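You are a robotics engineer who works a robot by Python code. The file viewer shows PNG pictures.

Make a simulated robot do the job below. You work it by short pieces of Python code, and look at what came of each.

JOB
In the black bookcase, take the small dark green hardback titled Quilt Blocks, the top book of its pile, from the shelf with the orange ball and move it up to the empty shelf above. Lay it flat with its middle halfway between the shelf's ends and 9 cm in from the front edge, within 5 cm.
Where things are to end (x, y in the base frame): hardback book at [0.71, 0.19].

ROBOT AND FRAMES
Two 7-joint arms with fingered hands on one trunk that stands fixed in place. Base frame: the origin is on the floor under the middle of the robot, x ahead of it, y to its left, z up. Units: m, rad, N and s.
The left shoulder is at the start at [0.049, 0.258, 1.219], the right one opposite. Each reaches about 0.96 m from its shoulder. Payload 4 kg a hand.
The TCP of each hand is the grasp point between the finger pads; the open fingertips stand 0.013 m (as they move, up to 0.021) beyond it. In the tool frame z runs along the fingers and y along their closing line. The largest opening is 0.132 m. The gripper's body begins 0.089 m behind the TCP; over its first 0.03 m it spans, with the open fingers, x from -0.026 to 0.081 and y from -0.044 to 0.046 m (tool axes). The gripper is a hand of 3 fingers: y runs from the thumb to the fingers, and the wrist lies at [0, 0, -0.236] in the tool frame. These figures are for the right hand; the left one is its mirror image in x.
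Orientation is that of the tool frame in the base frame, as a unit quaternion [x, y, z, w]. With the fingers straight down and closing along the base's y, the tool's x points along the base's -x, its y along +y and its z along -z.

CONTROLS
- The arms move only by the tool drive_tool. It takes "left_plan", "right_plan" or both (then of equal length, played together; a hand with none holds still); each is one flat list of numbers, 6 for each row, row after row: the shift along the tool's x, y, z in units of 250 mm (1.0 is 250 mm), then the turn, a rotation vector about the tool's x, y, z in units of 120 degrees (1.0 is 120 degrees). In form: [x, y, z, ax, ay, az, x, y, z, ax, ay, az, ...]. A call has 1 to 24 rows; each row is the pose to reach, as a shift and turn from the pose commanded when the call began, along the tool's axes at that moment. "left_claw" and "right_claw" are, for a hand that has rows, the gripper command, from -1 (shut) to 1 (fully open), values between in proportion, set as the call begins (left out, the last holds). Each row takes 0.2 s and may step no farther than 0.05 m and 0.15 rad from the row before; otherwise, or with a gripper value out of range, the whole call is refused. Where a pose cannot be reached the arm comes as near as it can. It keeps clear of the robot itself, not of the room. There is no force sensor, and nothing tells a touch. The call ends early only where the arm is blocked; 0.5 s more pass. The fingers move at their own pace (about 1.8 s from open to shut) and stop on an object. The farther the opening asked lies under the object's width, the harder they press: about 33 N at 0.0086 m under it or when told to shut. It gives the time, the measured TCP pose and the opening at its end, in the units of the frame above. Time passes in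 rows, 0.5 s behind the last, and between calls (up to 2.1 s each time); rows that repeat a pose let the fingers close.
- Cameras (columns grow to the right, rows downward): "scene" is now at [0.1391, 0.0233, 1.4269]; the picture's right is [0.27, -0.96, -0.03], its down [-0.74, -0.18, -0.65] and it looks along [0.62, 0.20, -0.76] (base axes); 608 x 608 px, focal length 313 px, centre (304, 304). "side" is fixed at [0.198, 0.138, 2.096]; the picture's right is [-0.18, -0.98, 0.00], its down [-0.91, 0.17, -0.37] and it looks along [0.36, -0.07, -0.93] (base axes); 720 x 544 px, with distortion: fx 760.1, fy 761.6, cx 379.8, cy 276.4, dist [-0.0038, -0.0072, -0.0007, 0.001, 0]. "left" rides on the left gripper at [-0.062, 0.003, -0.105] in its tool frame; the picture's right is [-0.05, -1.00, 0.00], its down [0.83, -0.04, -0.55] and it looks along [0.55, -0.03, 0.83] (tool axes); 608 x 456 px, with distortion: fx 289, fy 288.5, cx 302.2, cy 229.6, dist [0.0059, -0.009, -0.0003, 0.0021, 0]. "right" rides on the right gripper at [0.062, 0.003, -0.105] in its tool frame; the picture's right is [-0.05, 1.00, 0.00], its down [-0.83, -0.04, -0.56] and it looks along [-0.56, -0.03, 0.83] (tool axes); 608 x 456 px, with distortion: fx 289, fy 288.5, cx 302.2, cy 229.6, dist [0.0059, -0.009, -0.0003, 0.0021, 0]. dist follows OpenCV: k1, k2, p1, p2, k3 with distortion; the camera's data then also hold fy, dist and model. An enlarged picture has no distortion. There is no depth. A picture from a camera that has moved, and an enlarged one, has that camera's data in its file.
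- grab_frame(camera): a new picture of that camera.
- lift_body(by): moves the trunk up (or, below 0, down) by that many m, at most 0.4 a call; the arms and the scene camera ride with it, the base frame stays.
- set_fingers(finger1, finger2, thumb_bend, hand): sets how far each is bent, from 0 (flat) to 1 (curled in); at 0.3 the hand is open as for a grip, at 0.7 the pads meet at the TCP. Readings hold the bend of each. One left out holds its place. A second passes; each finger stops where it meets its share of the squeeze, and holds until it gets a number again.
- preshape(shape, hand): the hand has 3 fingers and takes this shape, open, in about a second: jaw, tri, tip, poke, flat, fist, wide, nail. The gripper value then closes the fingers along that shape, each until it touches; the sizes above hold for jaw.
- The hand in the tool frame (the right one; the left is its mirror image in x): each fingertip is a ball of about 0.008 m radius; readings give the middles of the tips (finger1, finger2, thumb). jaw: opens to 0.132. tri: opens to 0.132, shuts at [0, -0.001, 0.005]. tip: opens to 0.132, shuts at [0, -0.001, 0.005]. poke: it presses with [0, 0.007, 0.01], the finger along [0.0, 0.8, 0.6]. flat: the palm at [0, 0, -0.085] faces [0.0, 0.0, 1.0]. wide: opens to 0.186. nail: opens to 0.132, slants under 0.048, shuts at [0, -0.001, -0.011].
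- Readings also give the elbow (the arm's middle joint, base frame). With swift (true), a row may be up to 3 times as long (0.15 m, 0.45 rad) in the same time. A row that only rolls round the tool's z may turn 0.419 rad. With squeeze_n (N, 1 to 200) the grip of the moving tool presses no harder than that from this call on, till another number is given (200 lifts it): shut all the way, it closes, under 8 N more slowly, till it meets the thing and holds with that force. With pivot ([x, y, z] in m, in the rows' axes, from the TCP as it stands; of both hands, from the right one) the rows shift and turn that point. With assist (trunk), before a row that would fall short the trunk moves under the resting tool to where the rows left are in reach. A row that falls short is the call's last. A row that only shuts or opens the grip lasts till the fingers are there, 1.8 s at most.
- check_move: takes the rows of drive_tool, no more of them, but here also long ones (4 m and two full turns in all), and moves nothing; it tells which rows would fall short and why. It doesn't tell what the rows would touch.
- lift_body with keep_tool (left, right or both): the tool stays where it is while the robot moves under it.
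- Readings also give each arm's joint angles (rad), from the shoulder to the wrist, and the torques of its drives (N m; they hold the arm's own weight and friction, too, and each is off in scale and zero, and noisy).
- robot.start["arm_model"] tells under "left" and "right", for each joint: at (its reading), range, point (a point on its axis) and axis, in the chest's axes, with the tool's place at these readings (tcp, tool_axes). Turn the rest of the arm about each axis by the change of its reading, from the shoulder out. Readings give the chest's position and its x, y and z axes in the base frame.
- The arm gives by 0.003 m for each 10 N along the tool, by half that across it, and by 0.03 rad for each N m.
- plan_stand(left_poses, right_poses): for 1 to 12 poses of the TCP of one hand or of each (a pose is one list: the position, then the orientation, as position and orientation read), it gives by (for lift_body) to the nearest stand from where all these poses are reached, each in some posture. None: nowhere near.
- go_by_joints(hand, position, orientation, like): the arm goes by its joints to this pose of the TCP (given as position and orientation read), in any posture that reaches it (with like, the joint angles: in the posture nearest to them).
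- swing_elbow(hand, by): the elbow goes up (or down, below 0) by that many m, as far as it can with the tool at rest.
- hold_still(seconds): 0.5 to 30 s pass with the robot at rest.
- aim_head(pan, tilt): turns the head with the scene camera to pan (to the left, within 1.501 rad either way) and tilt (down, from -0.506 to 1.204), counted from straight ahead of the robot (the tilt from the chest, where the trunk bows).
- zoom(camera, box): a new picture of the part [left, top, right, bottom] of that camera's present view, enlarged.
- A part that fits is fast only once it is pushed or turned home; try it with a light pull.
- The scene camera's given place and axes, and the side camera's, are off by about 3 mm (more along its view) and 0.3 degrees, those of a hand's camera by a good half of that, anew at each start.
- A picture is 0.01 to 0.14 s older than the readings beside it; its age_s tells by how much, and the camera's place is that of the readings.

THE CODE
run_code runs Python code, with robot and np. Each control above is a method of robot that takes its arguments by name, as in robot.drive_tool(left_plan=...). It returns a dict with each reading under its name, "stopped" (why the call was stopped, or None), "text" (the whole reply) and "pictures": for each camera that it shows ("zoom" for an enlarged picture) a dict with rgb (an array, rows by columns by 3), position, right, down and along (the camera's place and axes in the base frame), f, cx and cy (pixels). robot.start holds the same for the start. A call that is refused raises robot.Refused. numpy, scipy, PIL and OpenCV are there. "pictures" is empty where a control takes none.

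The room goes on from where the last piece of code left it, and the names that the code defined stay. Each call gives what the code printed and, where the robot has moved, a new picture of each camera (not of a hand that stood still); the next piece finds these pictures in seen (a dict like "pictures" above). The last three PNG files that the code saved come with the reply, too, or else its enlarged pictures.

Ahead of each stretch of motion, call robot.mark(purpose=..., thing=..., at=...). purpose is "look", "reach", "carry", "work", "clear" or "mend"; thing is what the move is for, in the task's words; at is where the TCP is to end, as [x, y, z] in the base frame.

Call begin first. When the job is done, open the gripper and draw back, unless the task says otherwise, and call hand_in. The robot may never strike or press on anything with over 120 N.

Request:
begin()

```text
The code runs in /workdir/runs/start0.
time: 0.0
left_position: [0.4885, 0.2847, 1.2266]
left_orientation: [0.0, 1.0, 0.0, 0.0]
left_finger_gap: 0.1319
left_shape: jaw
left_bend: [0.3, 0.3, 0.3]
left_fingertips: [[-0.0123, 0.0743, 0.0045], [0.0115, 0.0741, 0.0044], [0.0001, -0.0753, 0.0038]]
left_joint angles: [2.049, 0.977, -1.415, 1.599, -1.337, 2.012, -0.88]
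left_joint torques: [17.09, -3.58, 9.34, -3.1, 0.93, 0.02, 0.02]
left_elbow: [0.2521, 0.5222, 1.3]
right_position: [0.5423, -0.1428, 1.2053]
right_orientation: [0.001, 1.0, 0.0, -0.001]
right_finger_gap: 0.1318
right_shape: jaw
right_bend: [0.3, 0.3, 0.3]
right_fingertips: [[0.0114, 0.0735, 0.0055], [-0.0118, 0.0738, 0.0045], [-0.0002, -0.075, 0.0043]]
right_joint angles: [1.848, 0.609, -1.18, 1.768, 1.813, -2.011, -0.33]
right_joint torques: [21.58, -0.12, 13.49, -0.45, -0.75, 0.08, -0.04]
right_elbow: [0.3376, -0.4291, 1.2782]
trunk travel left (down, up): [-0.25, 0.212]
chest position: [0.0144, 0.0011, 1.2221]
chest axes: [[0.9928, -0.0003, -0.1198], [0.0002, 1.0, -0.0007], [0.1198, 0.0007, 0.9928]]
head pan, tilt: [0.272, 0.75]
at 0 s; pictures: scene, right, left, side
```

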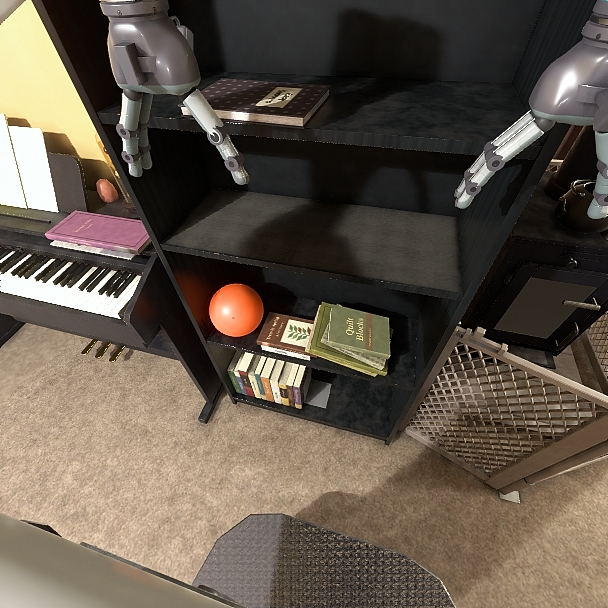

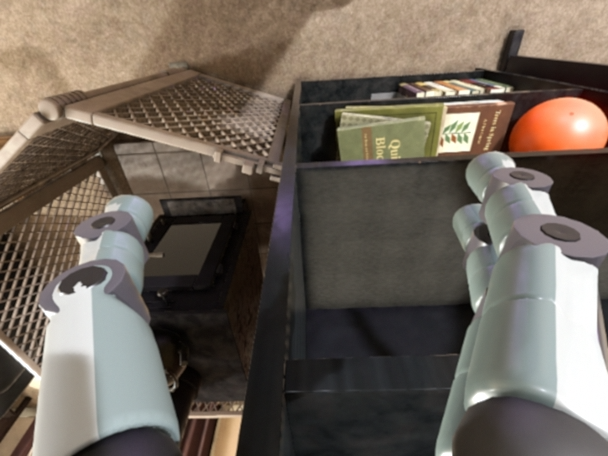

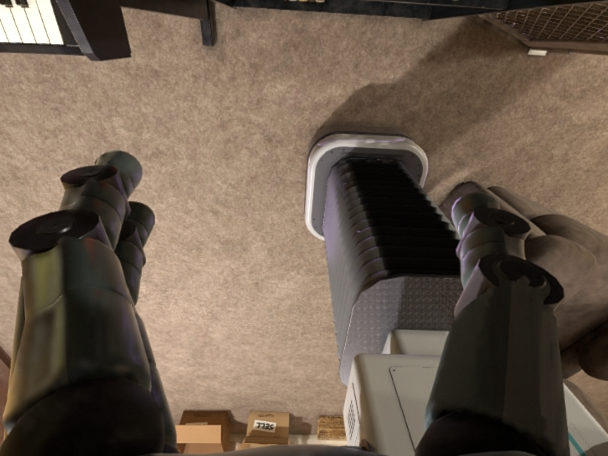

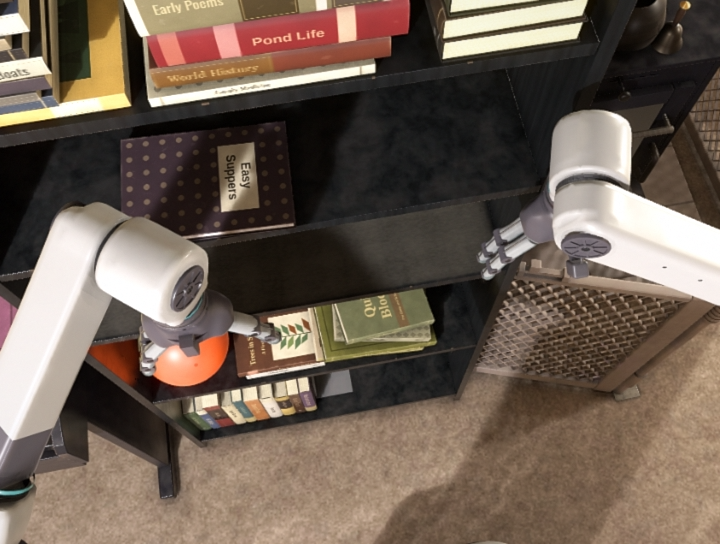

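```python
import numpy as np, pickle
from PIL import Image
print(robot.start.keys())
for k,v in robot.start['pictures'].items():
    print(k,{a:(b if a!='rgb' else b.shape) for a,b in v.items()})
print(robot.start['arm_model'])
z1=robot.zoom(camera='scene',box=[290,280,410,400])
z2=robot.zoom(camera='side',box=[300,260,450,380])
z3=robot.zoom(camera='right',box=[320,70,460,180])
for z in (z1,z2,z3):
    print({a:(b if a!='rgb' else b.shape) for a,b in z['pictures']['zoom'].items()})
```

```text
dict_keys(['stopped', 'text', 'time', 'left_position', 'left_orientation', 'left_finger_gap', 'left_shape', 'left_bend', 'left_fingertips', 'left_joint angles', 'left_joint torques', 'left_elbow', 'right_position', 'right_orientation', 'right_finger_gap', 'right_shape', 'right_bend', 'right_fingertips', 'right_joint angles', 'right_joint torques', 'right_elbow', 'trunk travel left (down, up)', 'chest position', 'chest axes', 'head pan, tilt', 'pictures', 'arm_model'])
scene {'position': array([0.1391, 0.0233, 1.4269]), 'right': array([ 0.2668, -0.9632, -0.0315]), 'down': array([-0.7394, -0.1836, -0.6478]), 'along': array([ 0.6182,  0.1961, -0.7612]), 'f': 313.0, 'cx': 304.0, 'cy': 304.0, 'age_s': 0.023, 'rgb': (608, 608, 3)}
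right {'position': array([ 0.4797, -0.1397,  1.3094]), 'right': array([ 5.340e-02,  9.986e-01, -6.000e-04]), 'down': array([ 0.8313, -0.044 ,  0.5541]), 'along': array([ 0.5533, -0.0301, -0.8325]), 'f': 289.0, 'cx': 302.2, 'cy': 229.6, 'fy': 288.5, 'dist': array([ 0.0059, -0.009 , -0.0003,  0.0021,  0.    ]), 'model': 'radial', 'age_s': 0.033, 'rgb': (456, 608, 3)}
left {'position': array([0.5517, 0.2872, 1.3323]), 'right': array([ 5.180e-02, -9.986e-01,  3.000e-04]), 'down': array([-0.8297, -0.0429,  0.5565]), 'along': array([-0.5557, -0.0291, -0.8308]), 'f': 289.0, 'cx': 302.2, 'cy': 229.6, 'fy': 288.5, 'dist': array([ 0.0059, -0.009 , -0.0003,  0.0021,  0.    ]), 'model': 'radial', 'age_s': 0.055, 'rgb': (456, 608, 3)}
side {'position': array([0.198, 0.138, 2.096]), 'right': array([-0.1848, -0.9828,  0.    ]), 'down': array([-0.9125,  0.1716, -0.3712]), 'along': array([ 0.3648, -0.0686, -0.9285]), 'f': 760.1, 'cx': 379.8, 'cy': 276.4, 'fy': 761.6, 'dist': array([-0.0038, -0.0072, -0.0007,  0.001 ,  0.    ]), 'model': 'radial', 'age_s': 0.041, 'rgb': (544, 720, 3)}
{'left': {'at': [2.04884, 0.97773, -1.41546, 1.59942, -1.33779, 2.01184, -0.88], 'range': [[-1.15192, 2.96706], [-0.40143, 2.56563], [-2.56563, 2.56563], [0.03491, 2.51327], [-2.86234, 2.86234], [-2.00713, 2.00713], [-3.00197, 3.00197]], 'point': [[0.035, 0.1838, 0.0006], [0.035, 0.2573, 0.0007], [0.0854, 0.3418, 0.0271], [0.2237, 0.5215, 0.1051], [0.3162, 0.4785, 0.1744], [0.437, 0.2824, 0.2982], [0.4438, 0.2824, 0.2436]], 'axis': [[0.0001, -1.0, -0.0007], [-0.4637, -0.0006, 0.886], [-0.4952, -0.8291, -0.2597], [0.5717, -0.0859, -0.8159], [-0.6398, 0.576, -0.5089], [0.6318, 0.7711, 0.0785], [-0.1227, -0.0005, 0.9924]], 'slides': [False, False, False, False, False, False, False], 'tcp': [0.466, 0.2825, 0.0636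], 'tool_axes': [[-0.9924, -0.0006, -0.1227], [-0.0006, 1.0, 0.0004], [0.1227, 0.0005, -0.9924]]}, 'right': {'at': [1.84865, 0.60825, -1.17914, 1.76784, 1.8134, -2.01097, -0.32917], 'range': [[-1.15192, 2.96706], [-0.40143, 2.56563], [-2.56563, 2.56563], [0.03491, 2.51327], [-2.86234, 2.86234], [-2.00713, 2.00713], [-3.00197, 3.00197]], 'point': [[0.035, -0.1855, 0.0004], [0.035, -0.259, 0.0003], [0.1153, -0.3172, 0.0235], [0.3154, -0.4292, 0.0939], [0.3707, -0.3403, 0.1589], [0.4924, -0.1448, 0.2827], [0.4991, -0.1448, 0.2282]], 'axis': [[0.0001, -1.0, -0.0007], [0.2781, 0.0007, -0.9605], [0.7883, -0.5715, 0.2279], [-0.4665, -0.3138, 0.827], [0.239, 0.8554, 0.4594], [0.9388, -0.3245, 0.1159], [0.1227, 0.0006, -0.9924]], 'slides': [False, False, False, False, False, False, False], 'tcp': [0.5214, -0.1447, 0.0482], 'tool_axes': [[-0.9924, 0.0013, -0.1227], [0.0012, 1.0, 0.0007], [0.1227, 0.0006, -0.9924]]}}
{'position': array([0.1391, 0.0233, 1.4269]), 'right': array([ 0.2668, -0.9632, -0.0315]), 'down': array([-0.7394, -0.1836, -0.6478]), 'along': array([ 0.6182,  0.1961, -0.7612]), 'f': 1586.1, 'cx': 70.9, 'cy': 121.6, 'age_s': 0.023, 'rgb': (608, 608, 3)}
{'position': array([0.198, 0.138, 2.096]), 'right': array([-0.1848, -0.9828,  0.    ]), 'down': array([-0.9125,  0.1716, -0.3712]), 'along': array([ 0.3648, -0.0686, -0.9285]), 'f': 3465.0, 'cx': 381.9, 'cy': 74.7, 'age_s': 0.041, 'rgb': (546, 720, 3)}
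{'position': array([ 0.4797, -0.1397,  1.3094]), 'right': array([ 5.340e-02,  9.986e-01, -6.000e-04]), 'down': array([ 0.8313, -0.044 ,  0.5541]), 'along': array([ 0.5533, -0.0301, -0.8325]), 'f': 1193.2, 'cx': -56.7, 'cy': 658.8, 'age_s': 0.033, 'rgb': (454, 608, 3)}
at 0 s; pictures: 002_zoom.png, 003_zoom.png, 004_zoom.png
```

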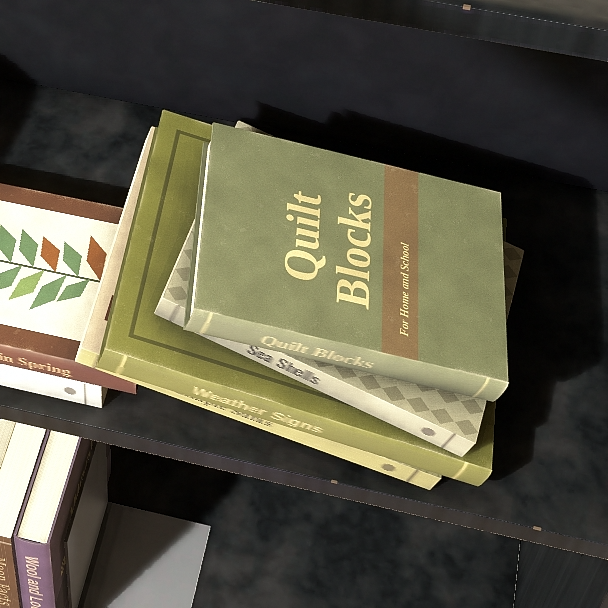

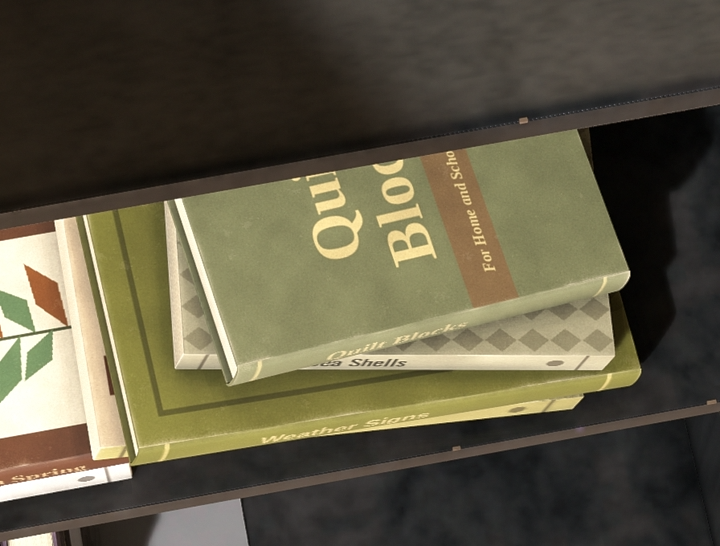

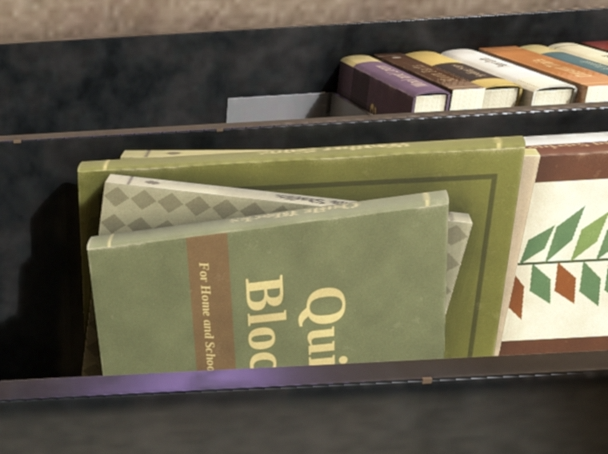

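```python
import cv2
def ray(c,u,v):
    if 'dist' in c and c.get('dist') is not None and np.any(c['dist']):
        K=np.array([[c['f'],0,c['cx']],[0,c.get('fy',c['f']),c['cy']],[0,0,1]])
        x,y=cv2.undistortPoints(np.array([[[u,v]]],float),K,np.array(c['dist']))[0,0]
    else:
        x=(u-c['cx'])/c['f']; y=(v-c['cy'])/c.get('fy',c['f'])
    d=np.array(c['along'])+x*np.array(c['right'])+y*np.array(c['down'])
    return np.array(c['position']),d/np.linalg.norm(d)
def tri(*obs):
    A=np.zeros((3,3));b=np.zeros(3);R=[]
    for c,u,v in obs:
        o,d=ray(c,u,v);M=np.eye(3)-np.outer(d,d);A+=M;b+=M@o;R.append((o,M))
    p=np.linalg.solve(A,b)
    return p.round(4),[round(float(np.linalg.norm(M@(p-o))),4) for o,M in R]
def onz(c,u,v,z):
    o,d=ray(c,u,v);return (o+d*(z-o[2])/d[2]).round(4)
def proj(c,p):
    q=np.array(p)-c['position'];x=q@c['right']/(q@c['along']);y=q@c['down']/(q@c['along'])
    if 'dist' in c:
        k1,k2,p1,p2,k3=c['dist'];r=x*x+y*y;s=1+k1*r+k2*r*r
        x,y=x*s+2*p1*x*y+p2*(r+2*x*x),y*s+p1*(r+2*y*y)+2*p2*x*y
    return np.array([c['f']*x+c['cx'],c.get('fy',c['f'])*y+c['cy']])
Z1,Z2,Z3=[z['pictures']['zoom'] for z in (z1,z2,z3)]
print('FL',tri((Z1,190,305),(Z2,238,365),(Z3,447,203)))
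print('FR',tri((Z1,508,381),(Z2,629,272),(Z3,88,249)))
print('band fr',tri((Z1,417,360),(Z2,515,299),(Z3,187,239)))
print('band fl',tri((Z1,382,352),(Z2,471,309),(Z3,228,233)))
print('WS FR',tri((Z1,492,468),(Z2,640,368),(Z3,78,170)))
print('SS FR',tri((Z1,473,441),(Z2,613,353),(Z3,105,184)))
print('pin ball shelf',tri((Z1,334,482),(Z2,456,449),(Z3,220,129)))
print('pin ball shelf2',tri((Z1,537,528),(Z2,711,403),(Z3,17,142)))
print('pin upper shelf',tri((Z1,467,7),(Z2,523,121),(Z3,427,381)))
S=robot.start['pictures']
za=robot.zoom(camera='scene',box=[130,160,300,330])['pictures']['zoom']
zb=robot.zoom(camera='scene',box=[380,180,520,320])['pictures']['zoom']
zc=robot.zoom(camera='scene',box=[350,300,490,440])['pictures']['zoom']
def sv(c,name,g=0.5):
    a=(255*(c['rgb']/255.)**g).astype('uint8');Image.fromarray(a).save(name)
sv(za,'a.png');sv(zb,'b.png');sv(zc,'c.png')
```

```text
FL (array([0.6417, 0.1164, 0.6603]), [0.0024, 0.0017, 0.0026])
FR (array([ 0.666 , -0.0665,  0.616 ]), [0.0025, 0.0036, 0.0013])
band fr (array([ 0.6605, -0.0127,  0.6258]), [0.003, 0.0039, 0.0011])
band fl (array([0.657 , 0.0082, 0.6321]), [0.0031, 0.0036, 0.0007])
WS FR (array([ 0.6332, -0.068 ,  0.5709]), [0.0026, 0.0038, 0.0018])
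SS FR (array([ 0.6376, -0.0543,  0.589 ]), [0.0021, 0.003, 0.0016])
pin ball shelf (array([0.622 , 0.0203, 0.5321]), [0.0026, 0.003, 0.0009])
pin ball shelf2 (array([ 0.622 , -0.102 ,  0.5328]), [0.0028, 0.0037, 0.001])
pin upper shelf (array([0.6219, 0.0047, 0.9522]), [0.0025, 0.0032, 0.0013])
at 0 s; pictures: a.png, b.png, c.png
```

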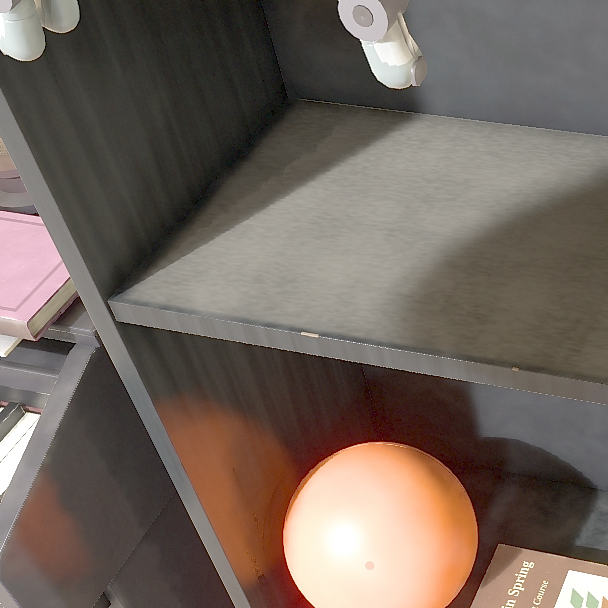

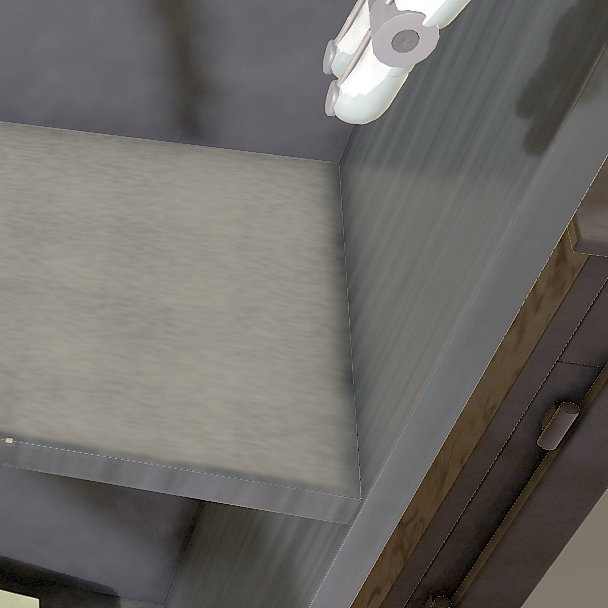

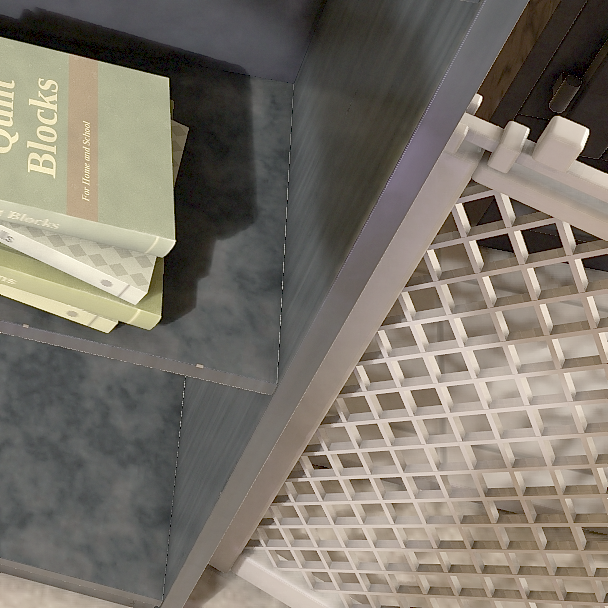

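```python
def Zm(cam,box,name=None,g=0.8):
    c=robot.zoom(camera=cam,box=box)['pictures']['zoom']
    if name: sv(c,name,g)
    return c
A1=Zm('scene',[295,315,350,370],'a.png')
A2=Zm('scene',[345,330,400,385],'b.png')
A3=Zm('side',[305,300,385,370],'c.png')
```

```text
at 0 s; pictures: a.png, b.png, c.png
```

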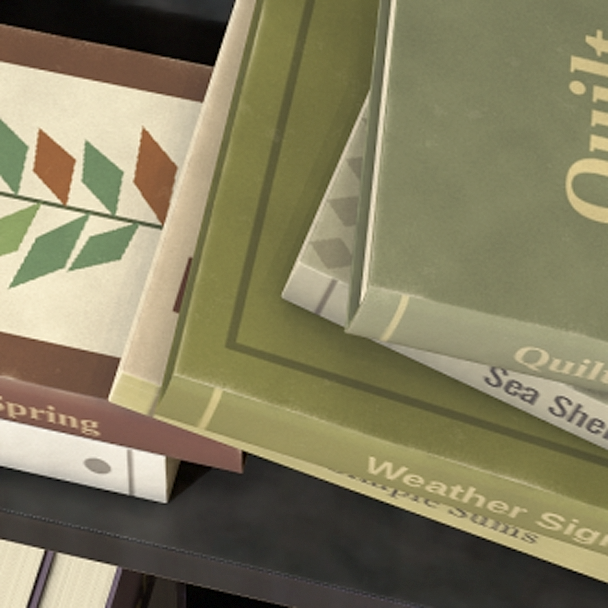

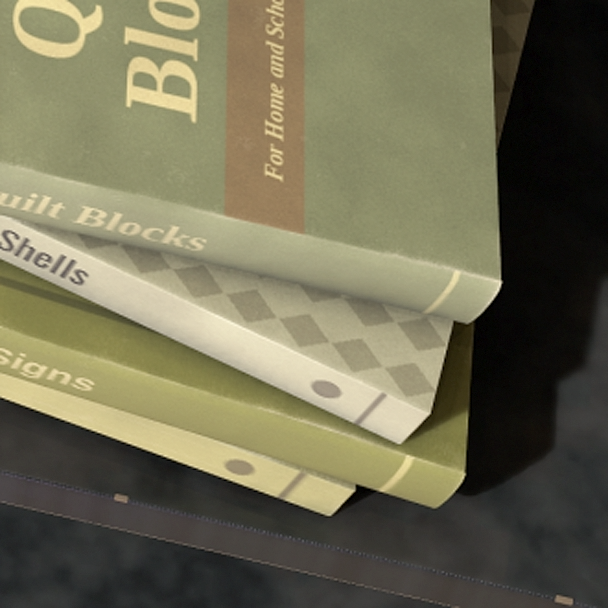

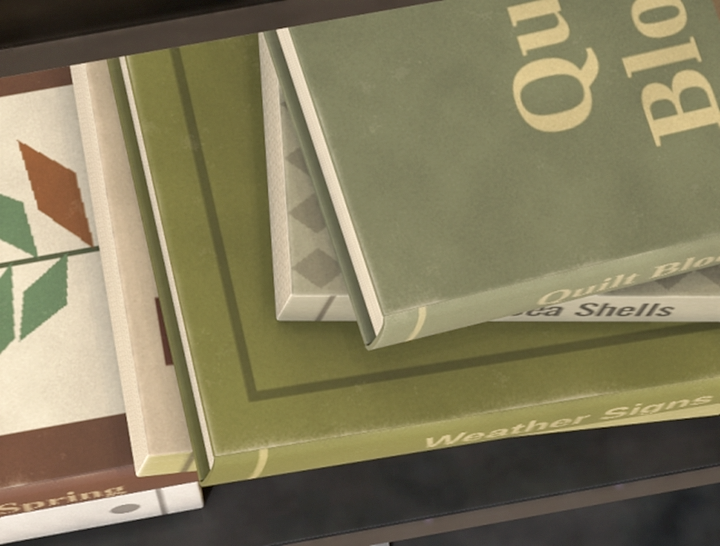

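```python
def onx(c,u,v,x):
    o,d=ray(c,u,v);return (o+d*(x-o[0])/d[0]).round(4)
def onplane(c,u,v,p,n):
    o,d=ray(c,u,v);return (o+d*((np.array(p)-o)@n)/(d@n)).round(4)
print('shelf FL',onz(za,108,299,0.952),'BL',onz(za,291,99,0.952),'under',onx(za,118,321,0.621))
print('shelf FR',onz(zb,360,499,0.952),'BR',onz(zb,339,163,0.952),'under',onx(zb,350,523,0.621))
print('ball shelf FR',onz(zc,276,384,0.532),'BR',onz(zc,293,83,0.532),onx(zc,272,393,0.621))
print('FL',tri((A1,369,287),(A3,386,315)),'FLb',tri((A1,347,333),(A3,367,348)))
print('SS FL',tri((A1,298,263),(A3,291,295)),tri((A1,282,297),(A3,276,320)))
print('WS FL',tri((A1,176,374),(A3,215,455)),tri((A1,153,416),(A3,202,486)))
print('SimpleSums FL',tri((A1,119,370),(A3,148,455)),tri((A1,109,400),(A3,137,476)))
B1=Zm('scene',[250,40,560,200],'a.png',0.5)
B2=Zm('scene',[305,290,400,385],'b.png',0.6)
B3=Zm('side',[370,275,450,355],'c.png',0.6)
```

```text
shelf FL [0.6266 0.5381 0.952 ] BL [0.8953 0.5336 0.952 ] under [0.621  0.5326 0.9384]
shelf FR [ 0.6245 -0.1567  0.952 ] BR [ 0.8968 -0.1572  0.952 ] under [ 0.621  -0.1565  0.939 ]
ball shelf FR [ 0.6232 -0.1567  0.532 ] BR [ 0.8952 -0.1569  0.532 ] [ 0.621  -0.1564  0.522 ]
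FL (array([0.6411, 0.1159, 0.661 ]), [0.0021, 0.0021]) FLb (array([0.6409, 0.1215, 0.6368]), [0.0025, 0.0025])
SS FL (array([0.6571, 0.1386, 0.641 ]), [0.0021, 0.0021]) (array([0.6571, 0.1432, 0.6223]), [0.0025, 0.0025])
WS FL (array([0.6235, 0.1645, 0.6261]), [0.0024, 0.0024]) (array([0.6215, 0.1702, 0.6056]), [0.0017, 0.0017])
SimpleSums FL (array([0.6312, 0.1824, 0.6094]), [0.0017, 0.0017]) (array([0.6316, 0.1864, 0.5915]), [0.0021, 0.0021])
at 0 s; pictures: a.png, b.png, c.png
```

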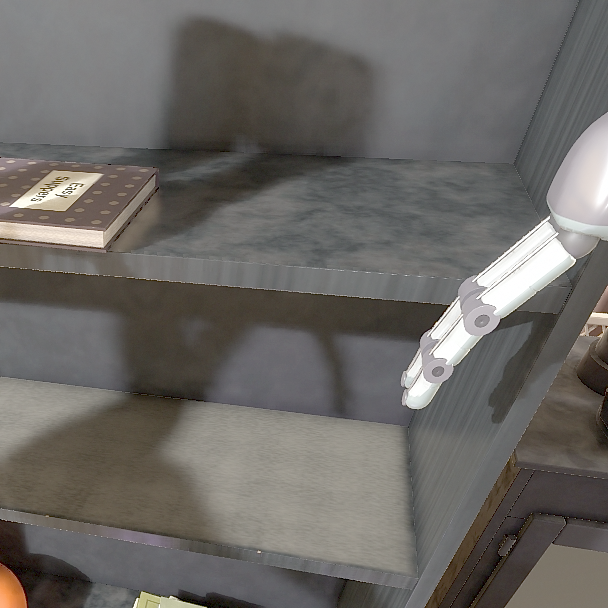

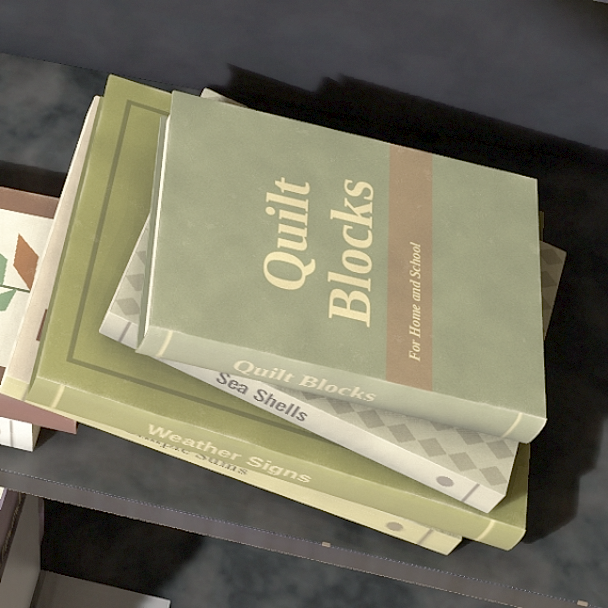

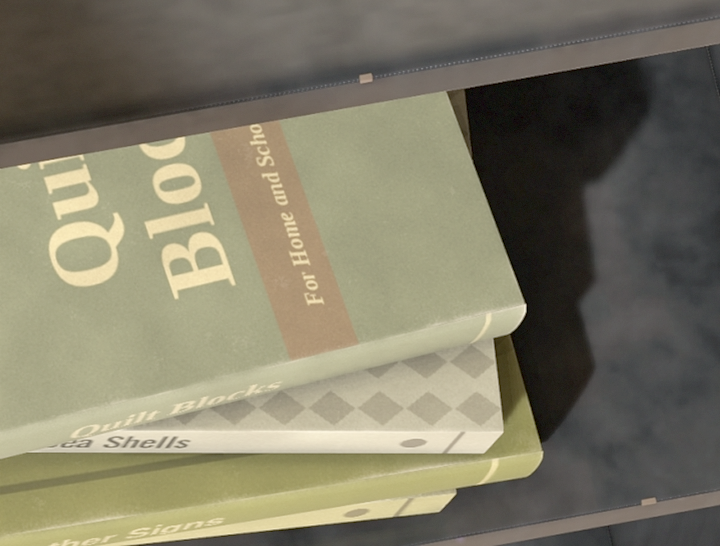

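```python
from scipy.optimize import least_squares
from scipy.spatial.transform import Rotation as Rot
print('upper top',onx(B1,300,268,0.622),'under',onx(B1,300,292,0.622), onx(B1,570,288,0.622),onx(B1,558,313,0.622))
print('ball', )
# book frame: origin centre of top face; X depth (spine->fore edge), Y length (right->left), Z up
obs=[(B2,146,325,(-1,1,0)),(B2,546,419,(-1,-1,0)),(B2,537,179,(1,-1,0)),(B2,173,91,(1,1,0)),
     (B2,137,351,(-1,1,-1)),(B2,529,442,(-1,-1,-1)),
     (A1,369,287,(-1,1,0)),(A1,347,333,(-1,1,-1)),(A3,386,315,(-1,1,0)),(A3,367,348,(-1,1,-1)),
     (A2,501,281,(-1,-1,0)),(A2,470,323,(-1,-1,-1)),(B3,526,305,(-1,-1,0)),(B3,505,336,(-1,-1,-1)),
     (Z3,447,203,(-1,1,0)),(Z3,88,249,(-1,-1,0))]
def bp(p,s):
    R=Rot.from_rotvec(p[3:6]).as_matrix()
    return p[:3]+R@np.array([s[0]*p[6]/2,s[1]*p[7]/2,s[2]*p[8]])
def res(p):
    r=[]
    for c,u,v,s in obs:
        o,d=ray(c,u,v);q=bp(p,s)-o
        r+=list(q-d*(q@d))
    return np.array(r)
f=least_squares(res,[0.72,0.035,0.64,0.23,0,0.13,0.135,0.19,0.022])
P=f.x;print(P.round(4),np.abs(f.fun).max())
RB=Rot.from_rotvec(P[3:6]).as_matrix();print(RB.round(3))
for s in [(-1,1,0),(-1,-1,0),(1,-1,0),(1,1,0)]:print(s,bp(P,s).round(4))
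n=RB[:,2]
pb=P[:3]-n*P[8]
for nm,uv in dict(SS_BL=(205,88),SS_BR=(565,252),SS_FL=(110,308),SS_FR=(505,491)).items():
    q=onplane(B2,*uv,pb,n);print(nm,q,(RB.T@(q-P[:3])).round(4))
```

```text
upper top [0.622  0.0188 1.24  ] under [0.622  0.0154 1.2235] [ 0.622  -0.155   1.2405] [ 0.622  -0.1557  1.224 ]
ball
[ 0.7221  0.0326  0.6408  0.2258 -0.0046  0.1244  0.1394  0.1891  0.0232] 0.004177277810721719
[[ 0.992 -0.124  0.009]
 [ 0.122  0.967 -0.224]
 [ 0.019  0.223  0.975]]
(-1, 1, 0) [0.6413 0.1155 0.6606]
(-1, -1, 0) [ 0.6646 -0.0674  0.6184]
(1, -1, 0) [ 0.803  -0.0503  0.621 ]
(1, 1, 0) [0.7796 0.1326 0.6632]
SS_BL [0.8084 0.1212 0.6365] [ 0.0964  0.074  -0.0232]
SS_BR [ 0.7825 -0.0715  0.5925] [ 0.0463 -0.1189 -0.0232]
SS_FL [0.6602 0.1365 0.6414] [-0.0487  0.1082 -0.0232]
SS_FR [ 0.6357 -0.0566  0.5974] [-0.0975 -0.0853 -0.0232]
at 0 s; pictures: none, as the robot has not moved
```

```python
C1=Zm('side',[450,90,720,310],'a.png',0.8)
C2=Zm('scene',[80,0,280,200],'b.png',0.8)
C3=Zm('side',[0,180,300,420],'c.png',0.8)
st=robot.start
AM=st['arm_model']
def chestT(r):
    return np.array(r['chest position']),np.array(r['chest axes']).T
def fk(hand,q,ch):
    m=AM[hand];R=np.eye(3);t=np.zeros(3);pts=[];axs=[]
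    for i in range(7):
        p=np.array(m['point'][i]);a=np.array(m['axis'][i]);a=a/np.linalg.norm(a)
        pts.append(R@p+t);axs.append(R@a)
        Ri=Rot.from_rotvec(a*(q[i]-m['at'][i])).as_matrix()
        t=t+R@(p-Ri@p);R=R@Ri
    cp,cR=ch
    tcp=cp+cR@(R@np.array(m['tcp'])+t);TR=cR@R@np.array(m['tool_axes']).T
    return tcp,TR,[cp+cR@p for p in pts],[cR@a for a in axs]
for h in('left','right'):
    o=fk(h,st[h+'_joint angles'],chestT(st))
    print(h,o[0].round(3),np.round(o[2],3),np.round(o[3],2))
    print([proj(C1 if h=='right' else C3,p).round() for p in o[2][3:]])
print(C1['f'],C3['f'])
```

```text
left [0.485 0.283 1.23 ] [[0.049 0.185 1.218]
 [0.049 0.258 1.218]
 [0.103 0.343 1.239]
 [0.249 0.522 1.299]
 [0.349 0.479 1.357]
 [0.484 0.283 1.466]
 [0.484 0.283 1.411]] [[-0.   -1.   -0.  ]
 [-0.35  0.    0.94]
 [-0.52 -0.83 -0.2 ]
 [ 0.47 -0.09 -0.88]
 [-0.7   0.58 -0.43]
 [ 0.64  0.77  0.  ]
 [-0.    0.    1.  ]]
[array([-44., 963.]), array([ -5., 688.]), array([372., 214.]), array([407., 262.])]
right [ 0.538 -0.144  1.207] [[ 0.049 -0.184  1.218]
 [ 0.049 -0.258  1.218]
 [ 0.132 -0.316  1.232]
 [ 0.339 -0.428  1.278]
 [ 0.401 -0.339  1.335]
 [ 0.537 -0.144  1.443]
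 [ 0.537 -0.144  1.388]] [[-0.   -1.   -0.  ]
 [ 0.16 -0.   -0.99]
 [ 0.81 -0.57  0.13]
 [-0.36 -0.31  0.88]
 [ 0.29  0.86  0.43]
 [ 0.95 -0.33  0.  ]
 [ 0.   -0.   -1.  ]]
[array([1030.,  637.]), array([853., 497.]), array([391., 170.]), array([356., 237.])]
1890.8 1729.4
at 0 s; pictures: a.png, b.png, c.png
```

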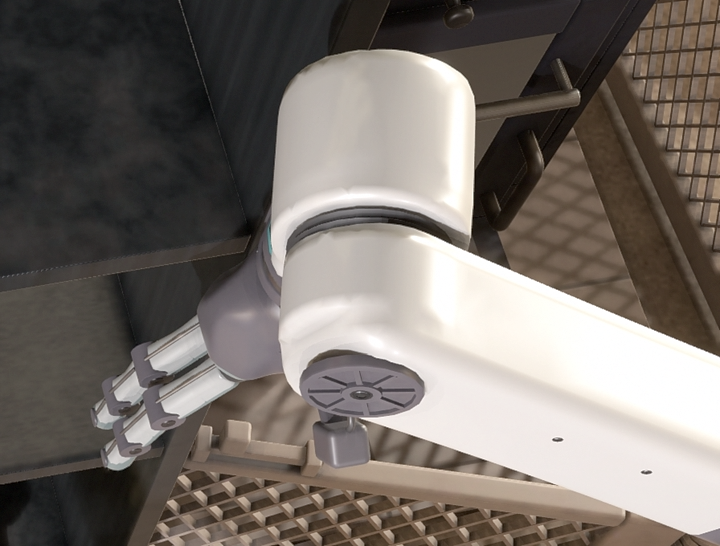

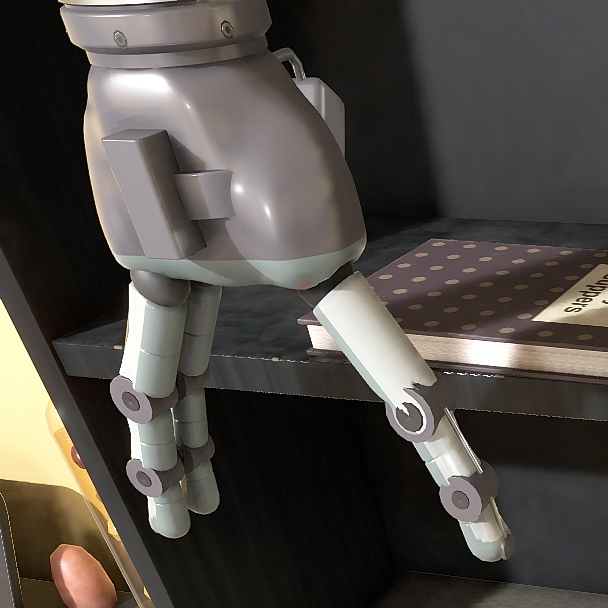

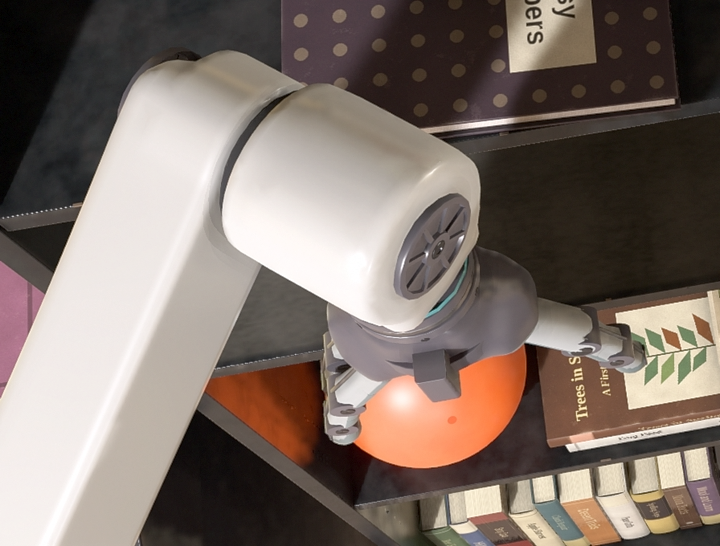

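```python
lp=np.array(st['left_position']);lR=Rot.from_quat(st['left_orientation']).as_matrix()
for nm,x,pts in (('thumb',0.4885-0.008,[(328,290),(408,415),(460,499)]),('tip',0.4885,[(487,540)]),('fing',0.4885-0.012-0.008,[(160,285),(130,400),(142,479)]),('tip',0.4885-0.012,[(168,515)])):
    print(nm,[(lR.T@(onx(C2,u,v,x)-lp)).round(3) for u,v in pts])
print([proj(C2,lp+lR@np.array(t)).round() for t in st['left_fingertips']])
def toolR(pitch,RBk=np.eye(3)):
    # pitch: degrees below the book's X axis; tool x = book Y
    p=np.radians(pitch)
    return RBk@np.array([[0,np.sin(p),np.cos(p)],[1,0,0],[0,np.cos(p),-np.sin(p)]])
def pose(p,R): return list(map(float,p))+list(map(float,Rot.from_matrix(R).as_quat()))
RB0=Rot.from_rotvec([np.radians(13),0,0]).as_matrix()
low=[pose([0.722,0.035,0.633],toolR(85,RB)),pose([0.66,0.035,0.633],toolR(85,RB0)),pose([0.55,0.035,0.68],toolR(70,RB0)),pose([0.612,0.035,0.628],toolR(0,RB0)),pose([0.45,0.035,0.66],toolR(0,RB0))]
hi=[pose([0.45,0.19,1.0],toolR(0)),pose([0.61,0.19,0.965],toolR(0)),pose([0.64,0.19,0.965],toolR(10))]
for h in('left','right'):
    print(h,robot.plan_stand(**{h+'_poses':low})['text'])
    print(h,robot.plan_stand(**{h+'_poses':hi})['text'])
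    print(h,robot.plan_stand(**{h+'_poses':low+hi})['text'])
```

```text
thumb [array([ 0.008, -0.033, -0.093]), array([ 0.008, -0.054, -0.053]), array([ 0.008, -0.068, -0.022])]
tip [array([ 0.   , -0.072, -0.001])]
fing [array([ 0.02 ,  0.026, -0.095]), array([ 0.02 ,  0.062, -0.054]), array([ 0.02 ,  0.074, -0.022])]
tip [array([ 0.012,  0.077, -0.002])]
[array([210., 505.]), array([180., 529.]), array([495., 550.])]
left by: None
left by: 0.0
left by: None
right by: None
right by: -0.1
right by: None
at 0 s; pictures: scene, side
```

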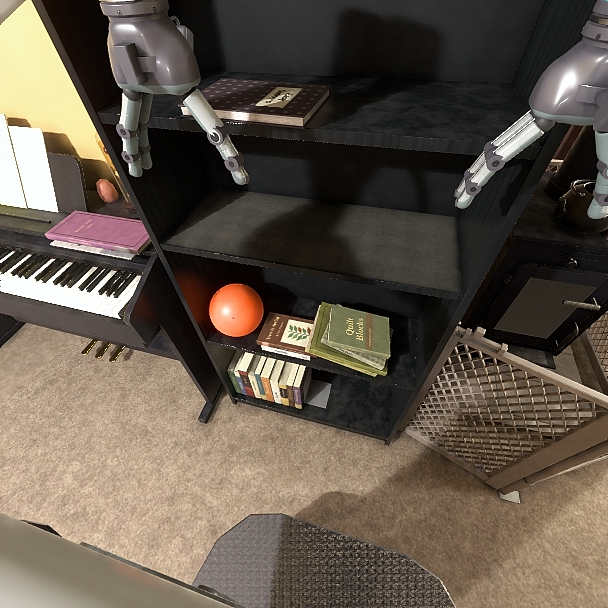

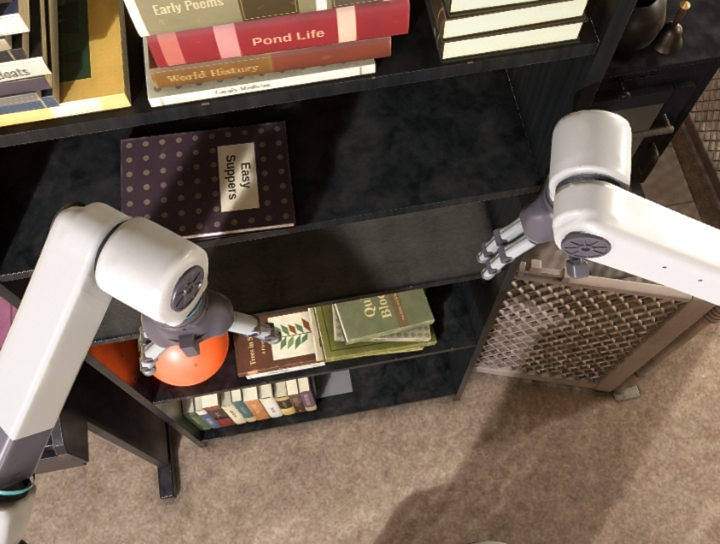

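```python
for h in('left','right'):
    for i,p in enumerate(low+hi):
        print(h,i,np.round(p[:3],3),robot.plan_stand(**{h+'_poses':[p]})['text'])
    for pit in (90,80,70,60,50):
        print(h,'pitch',pit,robot.plan_stand(**{h+'_poses':[pose([0.722,0.035,0.633],toolR(pit,RB))]})['text'])
ch=chestT(st)
for h in('left','right'):
    o=fk(h,st[h+'_joint angles'],ch);S_,E_,W_=o[2][1],o[2][3],o[2][5]
    print(np.linalg.norm(E_-S_),np.linalg.norm(W_-E_))
```

```text
left 0 [0.722 0.035 0.633] by: -0.2
left 1 [0.66  0.035 0.633] by: -0.2
left 2 [0.55  0.035 0.68 ] by: -0.1
left 3 [0.612 0.035 0.628] by: -0.2
left 4 [0.45  0.035 0.66 ] by: None
left 5 [0.45 0.19 1.  ] by: 0.0
left 6 [0.61  0.19  0.965] by: 0.0
left 7 [0.64  0.19  0.965] by: 0.0
left pitch 90 by: -0.2
left pitch 80 by: -0.2
left pitch 70 by: -0.1
left pitch 60 by: -0.1
left pitch 50 by: -0.2
right 0 [0.722 0.035 0.633] by: -0.2
right 1 [0.66  0.035 0.633] by: -0.2
right 2 [0.55  0.035 0.68 ] by: 0.0
right 3 [0.612 0.035 0.628] by: -0.2
right 4 [0.45  0.035 0.66 ] by: None
right 5 [0.45 0.19 1.  ] by: 0.0
right 6 [0.61  0.19  0.965] by: -0.1
right 7 [0.64  0.19  0.965] by: -0.1
right pitch 90 by: -0.2
right pitch 80 by: -0.2
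right pitch 70 by: -0.2
right pitch 60 by: -0.2
right pitch 50 by: -0.2
0.34104069432325673 0.3741036345372176
0.34110742072765526 0.38452547816903365
at 0 s; pictures: scene, side
```

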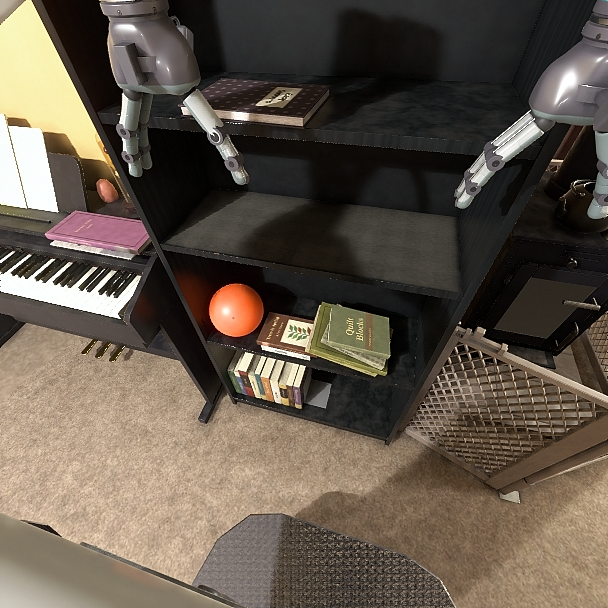

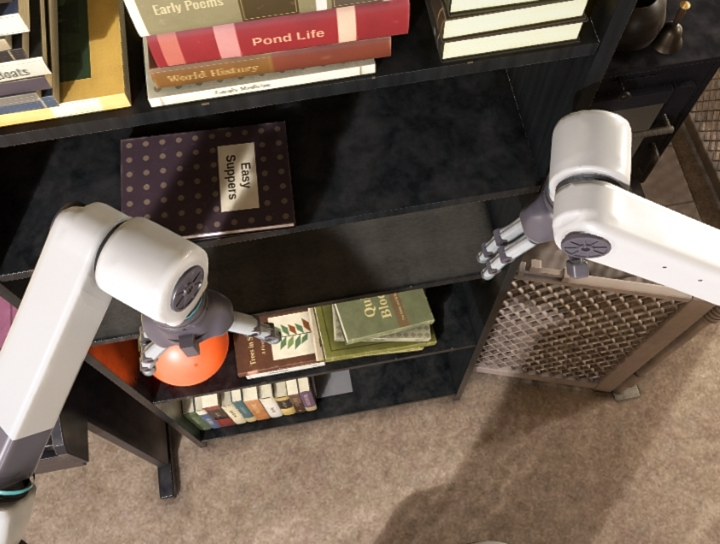

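```python
def Rz(d): return Rot.from_rotvec([0,0,np.radians(d)]).as_matrix()
def Rx(d): return Rot.from_rotvec([np.radians(d),0,0]).as_matrix()
def Ry(d): return Rot.from_rotvec([0,np.radians(d),0]).as_matrix()
for h,yaws in(('left',(0,-20)),('right',(0,20))):
  for yaw in yaws:
    for (y,z) in ((0.035,0.66),(0.1,0.8),(0.19,0.8),(0.19,0.9)):
        out=[]
        for x in (0.47,0.50,0.54):
            out.append(robot.plan_stand(**{h+'_poses':[pose([x,y,z],Rz(yaw)@toolR(0))]})['text'])
        print(h,yaw,y,z,out)
D1=Zm('left',[280,100,500,400],'a.png',0.7)
D2=Zm('scene',[170,480,470,608],'b.png',0.7)
```

```text
left 0 0.035 0.66 ['by: None', 'by: None', 'by: None']
left 0 0.1 0.8 ['by: 0.0', 'by: 0.0', 'by: 0.0']
left 0 0.19 0.8 ['by: 0.0', 'by: 0.0', 'by: 0.0']
left 0 0.19 0.9 ['by: 0.0', 'by: 0.0', 'by: 0.0']
left -20 0.035 0.66 ['by: -0.1', 'by: -0.1', 'by: -0.1']
left -20 0.1 0.8 ['by: 0.0', 'by: 0.0', 'by: 0.0']
left -20 0.19 0.8 ['by: 0.0', 'by: 0.0', 'by: 0.0']
left -20 0.19 0.9 ['by: 0.0', 'by: 0.0', 'by: 0.0']
right 0 0.035 0.66 ['by: None', 'by: None', 'by: -0.2']
right 0 0.1 0.8 ['by: 0.0', 'by: -0.1', 'by: -0.1']
right 0 0.19 0.8 ['by: -0.1', 'by: -0.1', 'by: -0.1']
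right 0 0.19 0.9 ['by: 0.0', 'by: -0.1', 'by: -0.1']
right 20 0.035 0.66 ['by: None', 'by: None', 'by: -0.2']
right 20 0.1 0.8 ['by: -0.1', 'by: 0.0', 'by: 0.0']
right 20 0.19 0.8 ['by: -0.1', 'by: -0.1', 'by: -0.1']
right 20 0.19 0.9 ['by: 0.0', 'by: 0.0', 'by: 0.0']
at 0 s; pictures: scene, side, a.png, b.png
```

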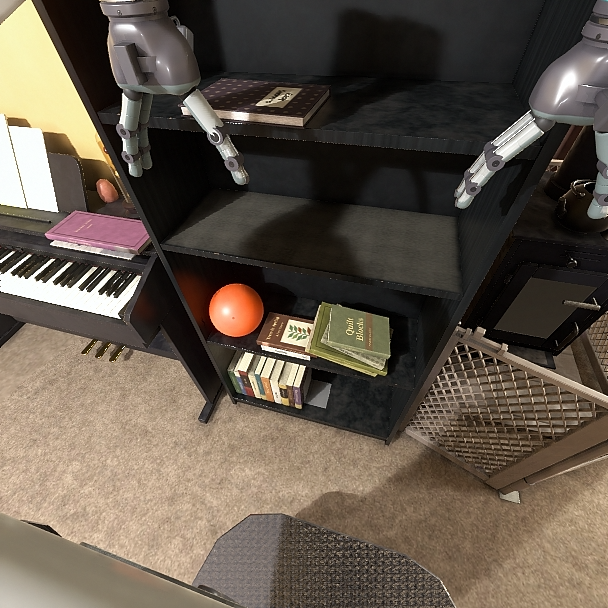

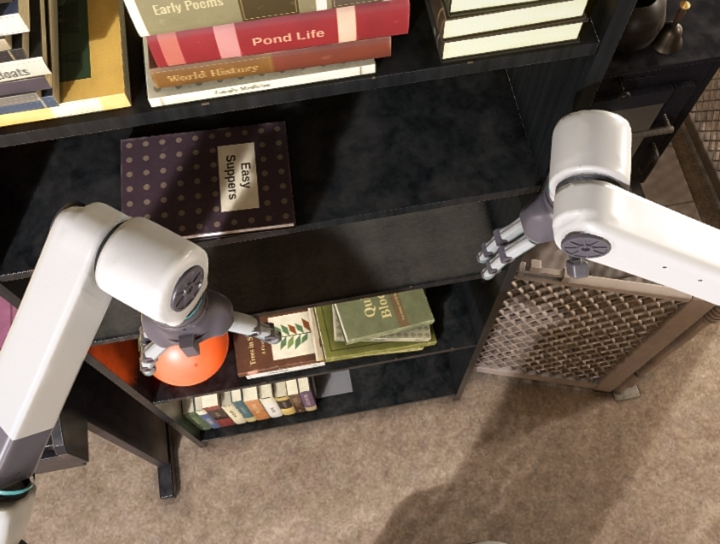

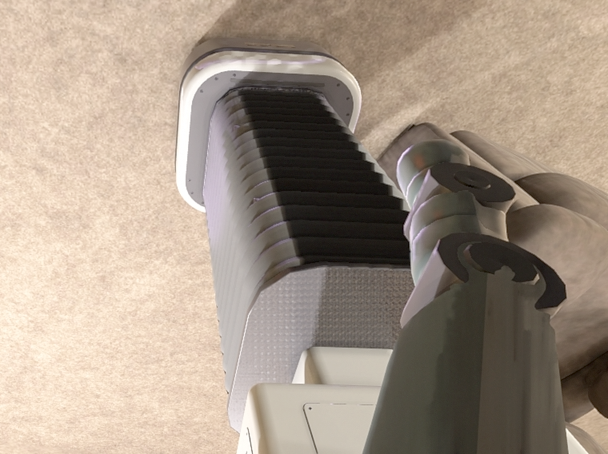

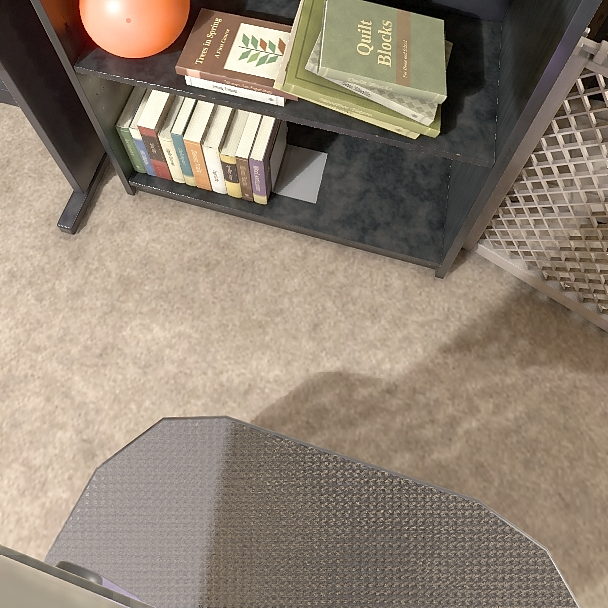

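```python
print(tri((D2,228,417),(D1,320,266)),tri((D2,165,418),(D1,283,273)),tri((D2,98,467),(D1,258,293)))
def ik(hand,p,R,ch,q0,w=0.02,elb=None):
    lo,hi_=np.array(AM[hand]['range']).T
    lo=lo-0.005;hi_=hi_+0.005
    q0=np.clip(q0,lo+1e-3,hi_-1e-3)
    def r(q):
        t,TR,pts,ax=fk(hand,q,ch)
        e=list((t-p)*10)+list(Rot.from_matrix(TR@R.T).as_rotvec()*2)+list(w*(q-q0))
        if elb is not None: e.append((pts[3][2]-elb)*1.0)
        return np.array(e)
    s=least_squares(r,q0,bounds=(lo,hi_))
    t,TR,pts,ax=fk(hand,s.x,ch)
    return s.x,np.linalg.norm(t-p),np.linalg.norm(Rot.from_matrix(TR@R.T).as_rotvec()),pts,ax
from scipy.spatial.transform import Slerp
def simpath(hand,q,ch,wps,n=6,w=0.02):
    t,TR,_,_=fk(hand,q,ch)
    for p,R in wps:
        sl=Slerp([0,1],Rot.from_matrix([TR,R]))
        for s in np.linspace(0,1,n+1)[1:]:
            q,e,er,pts,ax=ik(hand,t+(np.array(p)-t)*s,sl(s).as_matrix(),ch,q,w)
        print(np.round(p,3),'q',q.round(2),'err',round(e,3),round(er,3),'E',pts[3].round(3),'W',pts[5].round(3),'ax6',ax[5].round(2))
        t,TR=np.array(p),R
    return q
chl=(ch[0]-[0,0,0.23],ch[1])
for h,yw in(('left',-15),('right',10)):
    print(h)
    q=simpath(h,np.array(st[h+'_joint angles']),chl,[([0.50,0.06,0.72],toolR(85,RB)),([0.722,0.035,0.633],toolR(85,RB)),([0.66,0.035,0.633],toolR(85,RB0)),([0.56,0.035,0.68],Rz(yw)@toolR(60,RB0)),([0.56,0.035,0.63],Rx(13)@Rz(yw)@toolR(0)),([0.612,0.035,0.628],Rx(13)@Rz(yw)@toolR(0)),([0.49,0.1,0.75],Rz(yw)@toolR(0)),([0.47,0.19,1.0],Rz(yw)@toolR(0)),([0.61,0.19,0.97],Rz(yw)@toolR(0))])
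```

```text
(array([0.1831, 0.0817, 0.925 ]), [0.0002, 0.0002]) (array([0.1704, 0.124 , 0.9251]), [0.0021, 0.0021]) (array([0.1357, 0.1529, 0.9289]), [0.0, 0.0])
left
[0.5  0.06 0.72] q [ 1.72  0.4  -1.68  1.59 -1.7   1.66 -1.84] err 0.0 0.0 E [0.375 0.36  0.995] W [0.482 0.005 0.949] ax6 [0.92 0.35 0.16]
[0.722 0.035 0.633] q [ 1.52 -0.29 -1.58  0.03 -1.86  1.41 -2.66] err 0.003 0.018 E [0.361 0.13  0.937] W [ 0.697 -0.017  0.863] ax6 [0.35 0.91 0.24]
[0.66  0.035 0.633] q [ 1.54  0.06 -1.63  0.77 -1.85  1.5  -2.4 ] err 0.0 0.0 E [0.386 0.247 0.936] W [ 0.639 -0.018  0.862] ax6 [0.67 0.71 0.22]
[0.56  0.035 0.68 ] q [ 1.66  0.45 -1.73  1.77 -2.2   1.36 -2.03] err 0.0 0.0 E [0.369 0.377 0.976] W [0.434 0.021 0.879] ax6 [0.84 0.12 0.54]
[0.56  0.035 0.63 ] q [ 1.9  -0.22 -2.57  1.87 -2.87  1.61 -0.71] err 0.016 0.169 E [0.375 0.168 1.031] W [0.324 0.05  0.676] ax6 [-0.03 -0.89  0.46]
[0.612 0.035 0.628] q [ 1.89 -0.19 -2.57  1.74 -2.87  1.47 -0.76] err 0.016 0.199 E [0.378 0.179 1.031] W [0.376 0.044 0.678] ax6 [ 0.01 -0.87  0.49]
[0.49 0.1  0.75] q [ 2.2  -0.17 -2.57  2.35 -2.87  1.84 -0.34] err 0.013 0.098 E [0.351 0.183 1.129] W [0.253 0.131 0.768] ax6 [-0.15 -0.93  0.33]
[0.47 0.19 1.  ] q [ 2.97  1.69 -2.47  2.52 -2.25  0.66 -2.26] err 0.029 0.186 E [0.067 0.598 0.961] W [0.279 0.298 1.035] ax6 [0.33 0.56 0.76]
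[0.61 0.19 0.97] q [ 0.39  0.43  0.02  2.29 -2.67  0.92 -3.01] err 0.0 0.0 E [0.164 0.4   0.7  ] W [0.382 0.251 0.97 ] ax6 [0.26 0.96 0.13]
right
[0.5  0.06 0.72] q [ 1.46  0.4  -1.47  1.94  1.31 -1.42  1.41] err 0.0 0.0 E [ 0.367 -0.361  0.918] W [0.482 0.005 0.949] ax6 [ 1.   -0.06  0.07]
[0.722 0.035 0.633] q [ 1.44 -0.02 -1.46  0.79  1.43 -1.26  0.67] err 0.0 0.0 E [ 0.379 -0.221  0.91 ] W [ 0.704 -0.02   0.862] ax6 [ 0.71 -0.7  -0.11]
[0.66  0.035 0.633] q [ 1.4   0.2  -1.49  1.27  1.33 -1.27  1.07] err 0.0 0.0 E [ 0.375 -0.295  0.896] W [ 0.639 -0.018  0.862] ax6 [ 0.87 -0.49 -0.03]
[0.56  0.035 0.68 ] q [ 1.33  0.51 -1.6   2.01  0.72 -1.21  1.49] err 0.0 0.0 E [ 0.341 -0.397  0.879] W [ 0.452 -0.031  0.879] ax6 [ 0.88 -0.03  0.47]
[0.56  0.035 0.63 ] q [ 0.97  0.36 -1.91  1.53 -0.9  -1.38  2.32] err 0.0 0.0 E [ 0.291 -0.349  0.766] W [ 0.327 -0.005  0.621] ax6 [-0.12  0.49  0.86]
[0.612 0.035 0.628] q [ 1.02  0.32 -1.89  1.41 -0.87 -1.28  2.38] err 0.0 0.0 E [ 0.303 -0.337  0.775] W [ 0.379 -0.005  0.619] ax6 [-0.13  0.54  0.83]
[0.49 0.1  0.75] q [ 1.05  0.25 -1.87  1.86 -0.73 -1.61  1.77] err 0.0 0.0 E [ 0.314 -0.311  0.78 ] W [0.257 0.059 0.75 ] ax6 [-0.03  0.19  0.98]
[0.47 0.19 1.  ] q [ 1.29 -0.14 -1.51  1.91 -0.4  -1.81  1.33] err 0.0 0.0 E [ 0.356 -0.181  0.861] W [0.237 0.149 1.   ] ax6 [ 0.04 -0.23  0.97]
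[0.61 0.19 0.97] q [ 1.31 -0.04 -1.47  1.63 -0.35 -1.45  1.44] err 0.0 0.0 E [ 0.365 -0.214  0.868] W [0.377 0.149 0.97 ] ax6 [ 0.02 -0.13  0.99]
at 0 s; pictures: none, as the robot has not moved
```

```python
E1=Zm('scene',[440,310,608,478],'a.png',0.8)
E2=Zm('side',[470,220,720,420],'b.png',0.8)
E3=Zm('right',[0,40,320,280],'c.png',0.8)
```

```text
at 0 s; pictures: a.png, b.png, c.png
```

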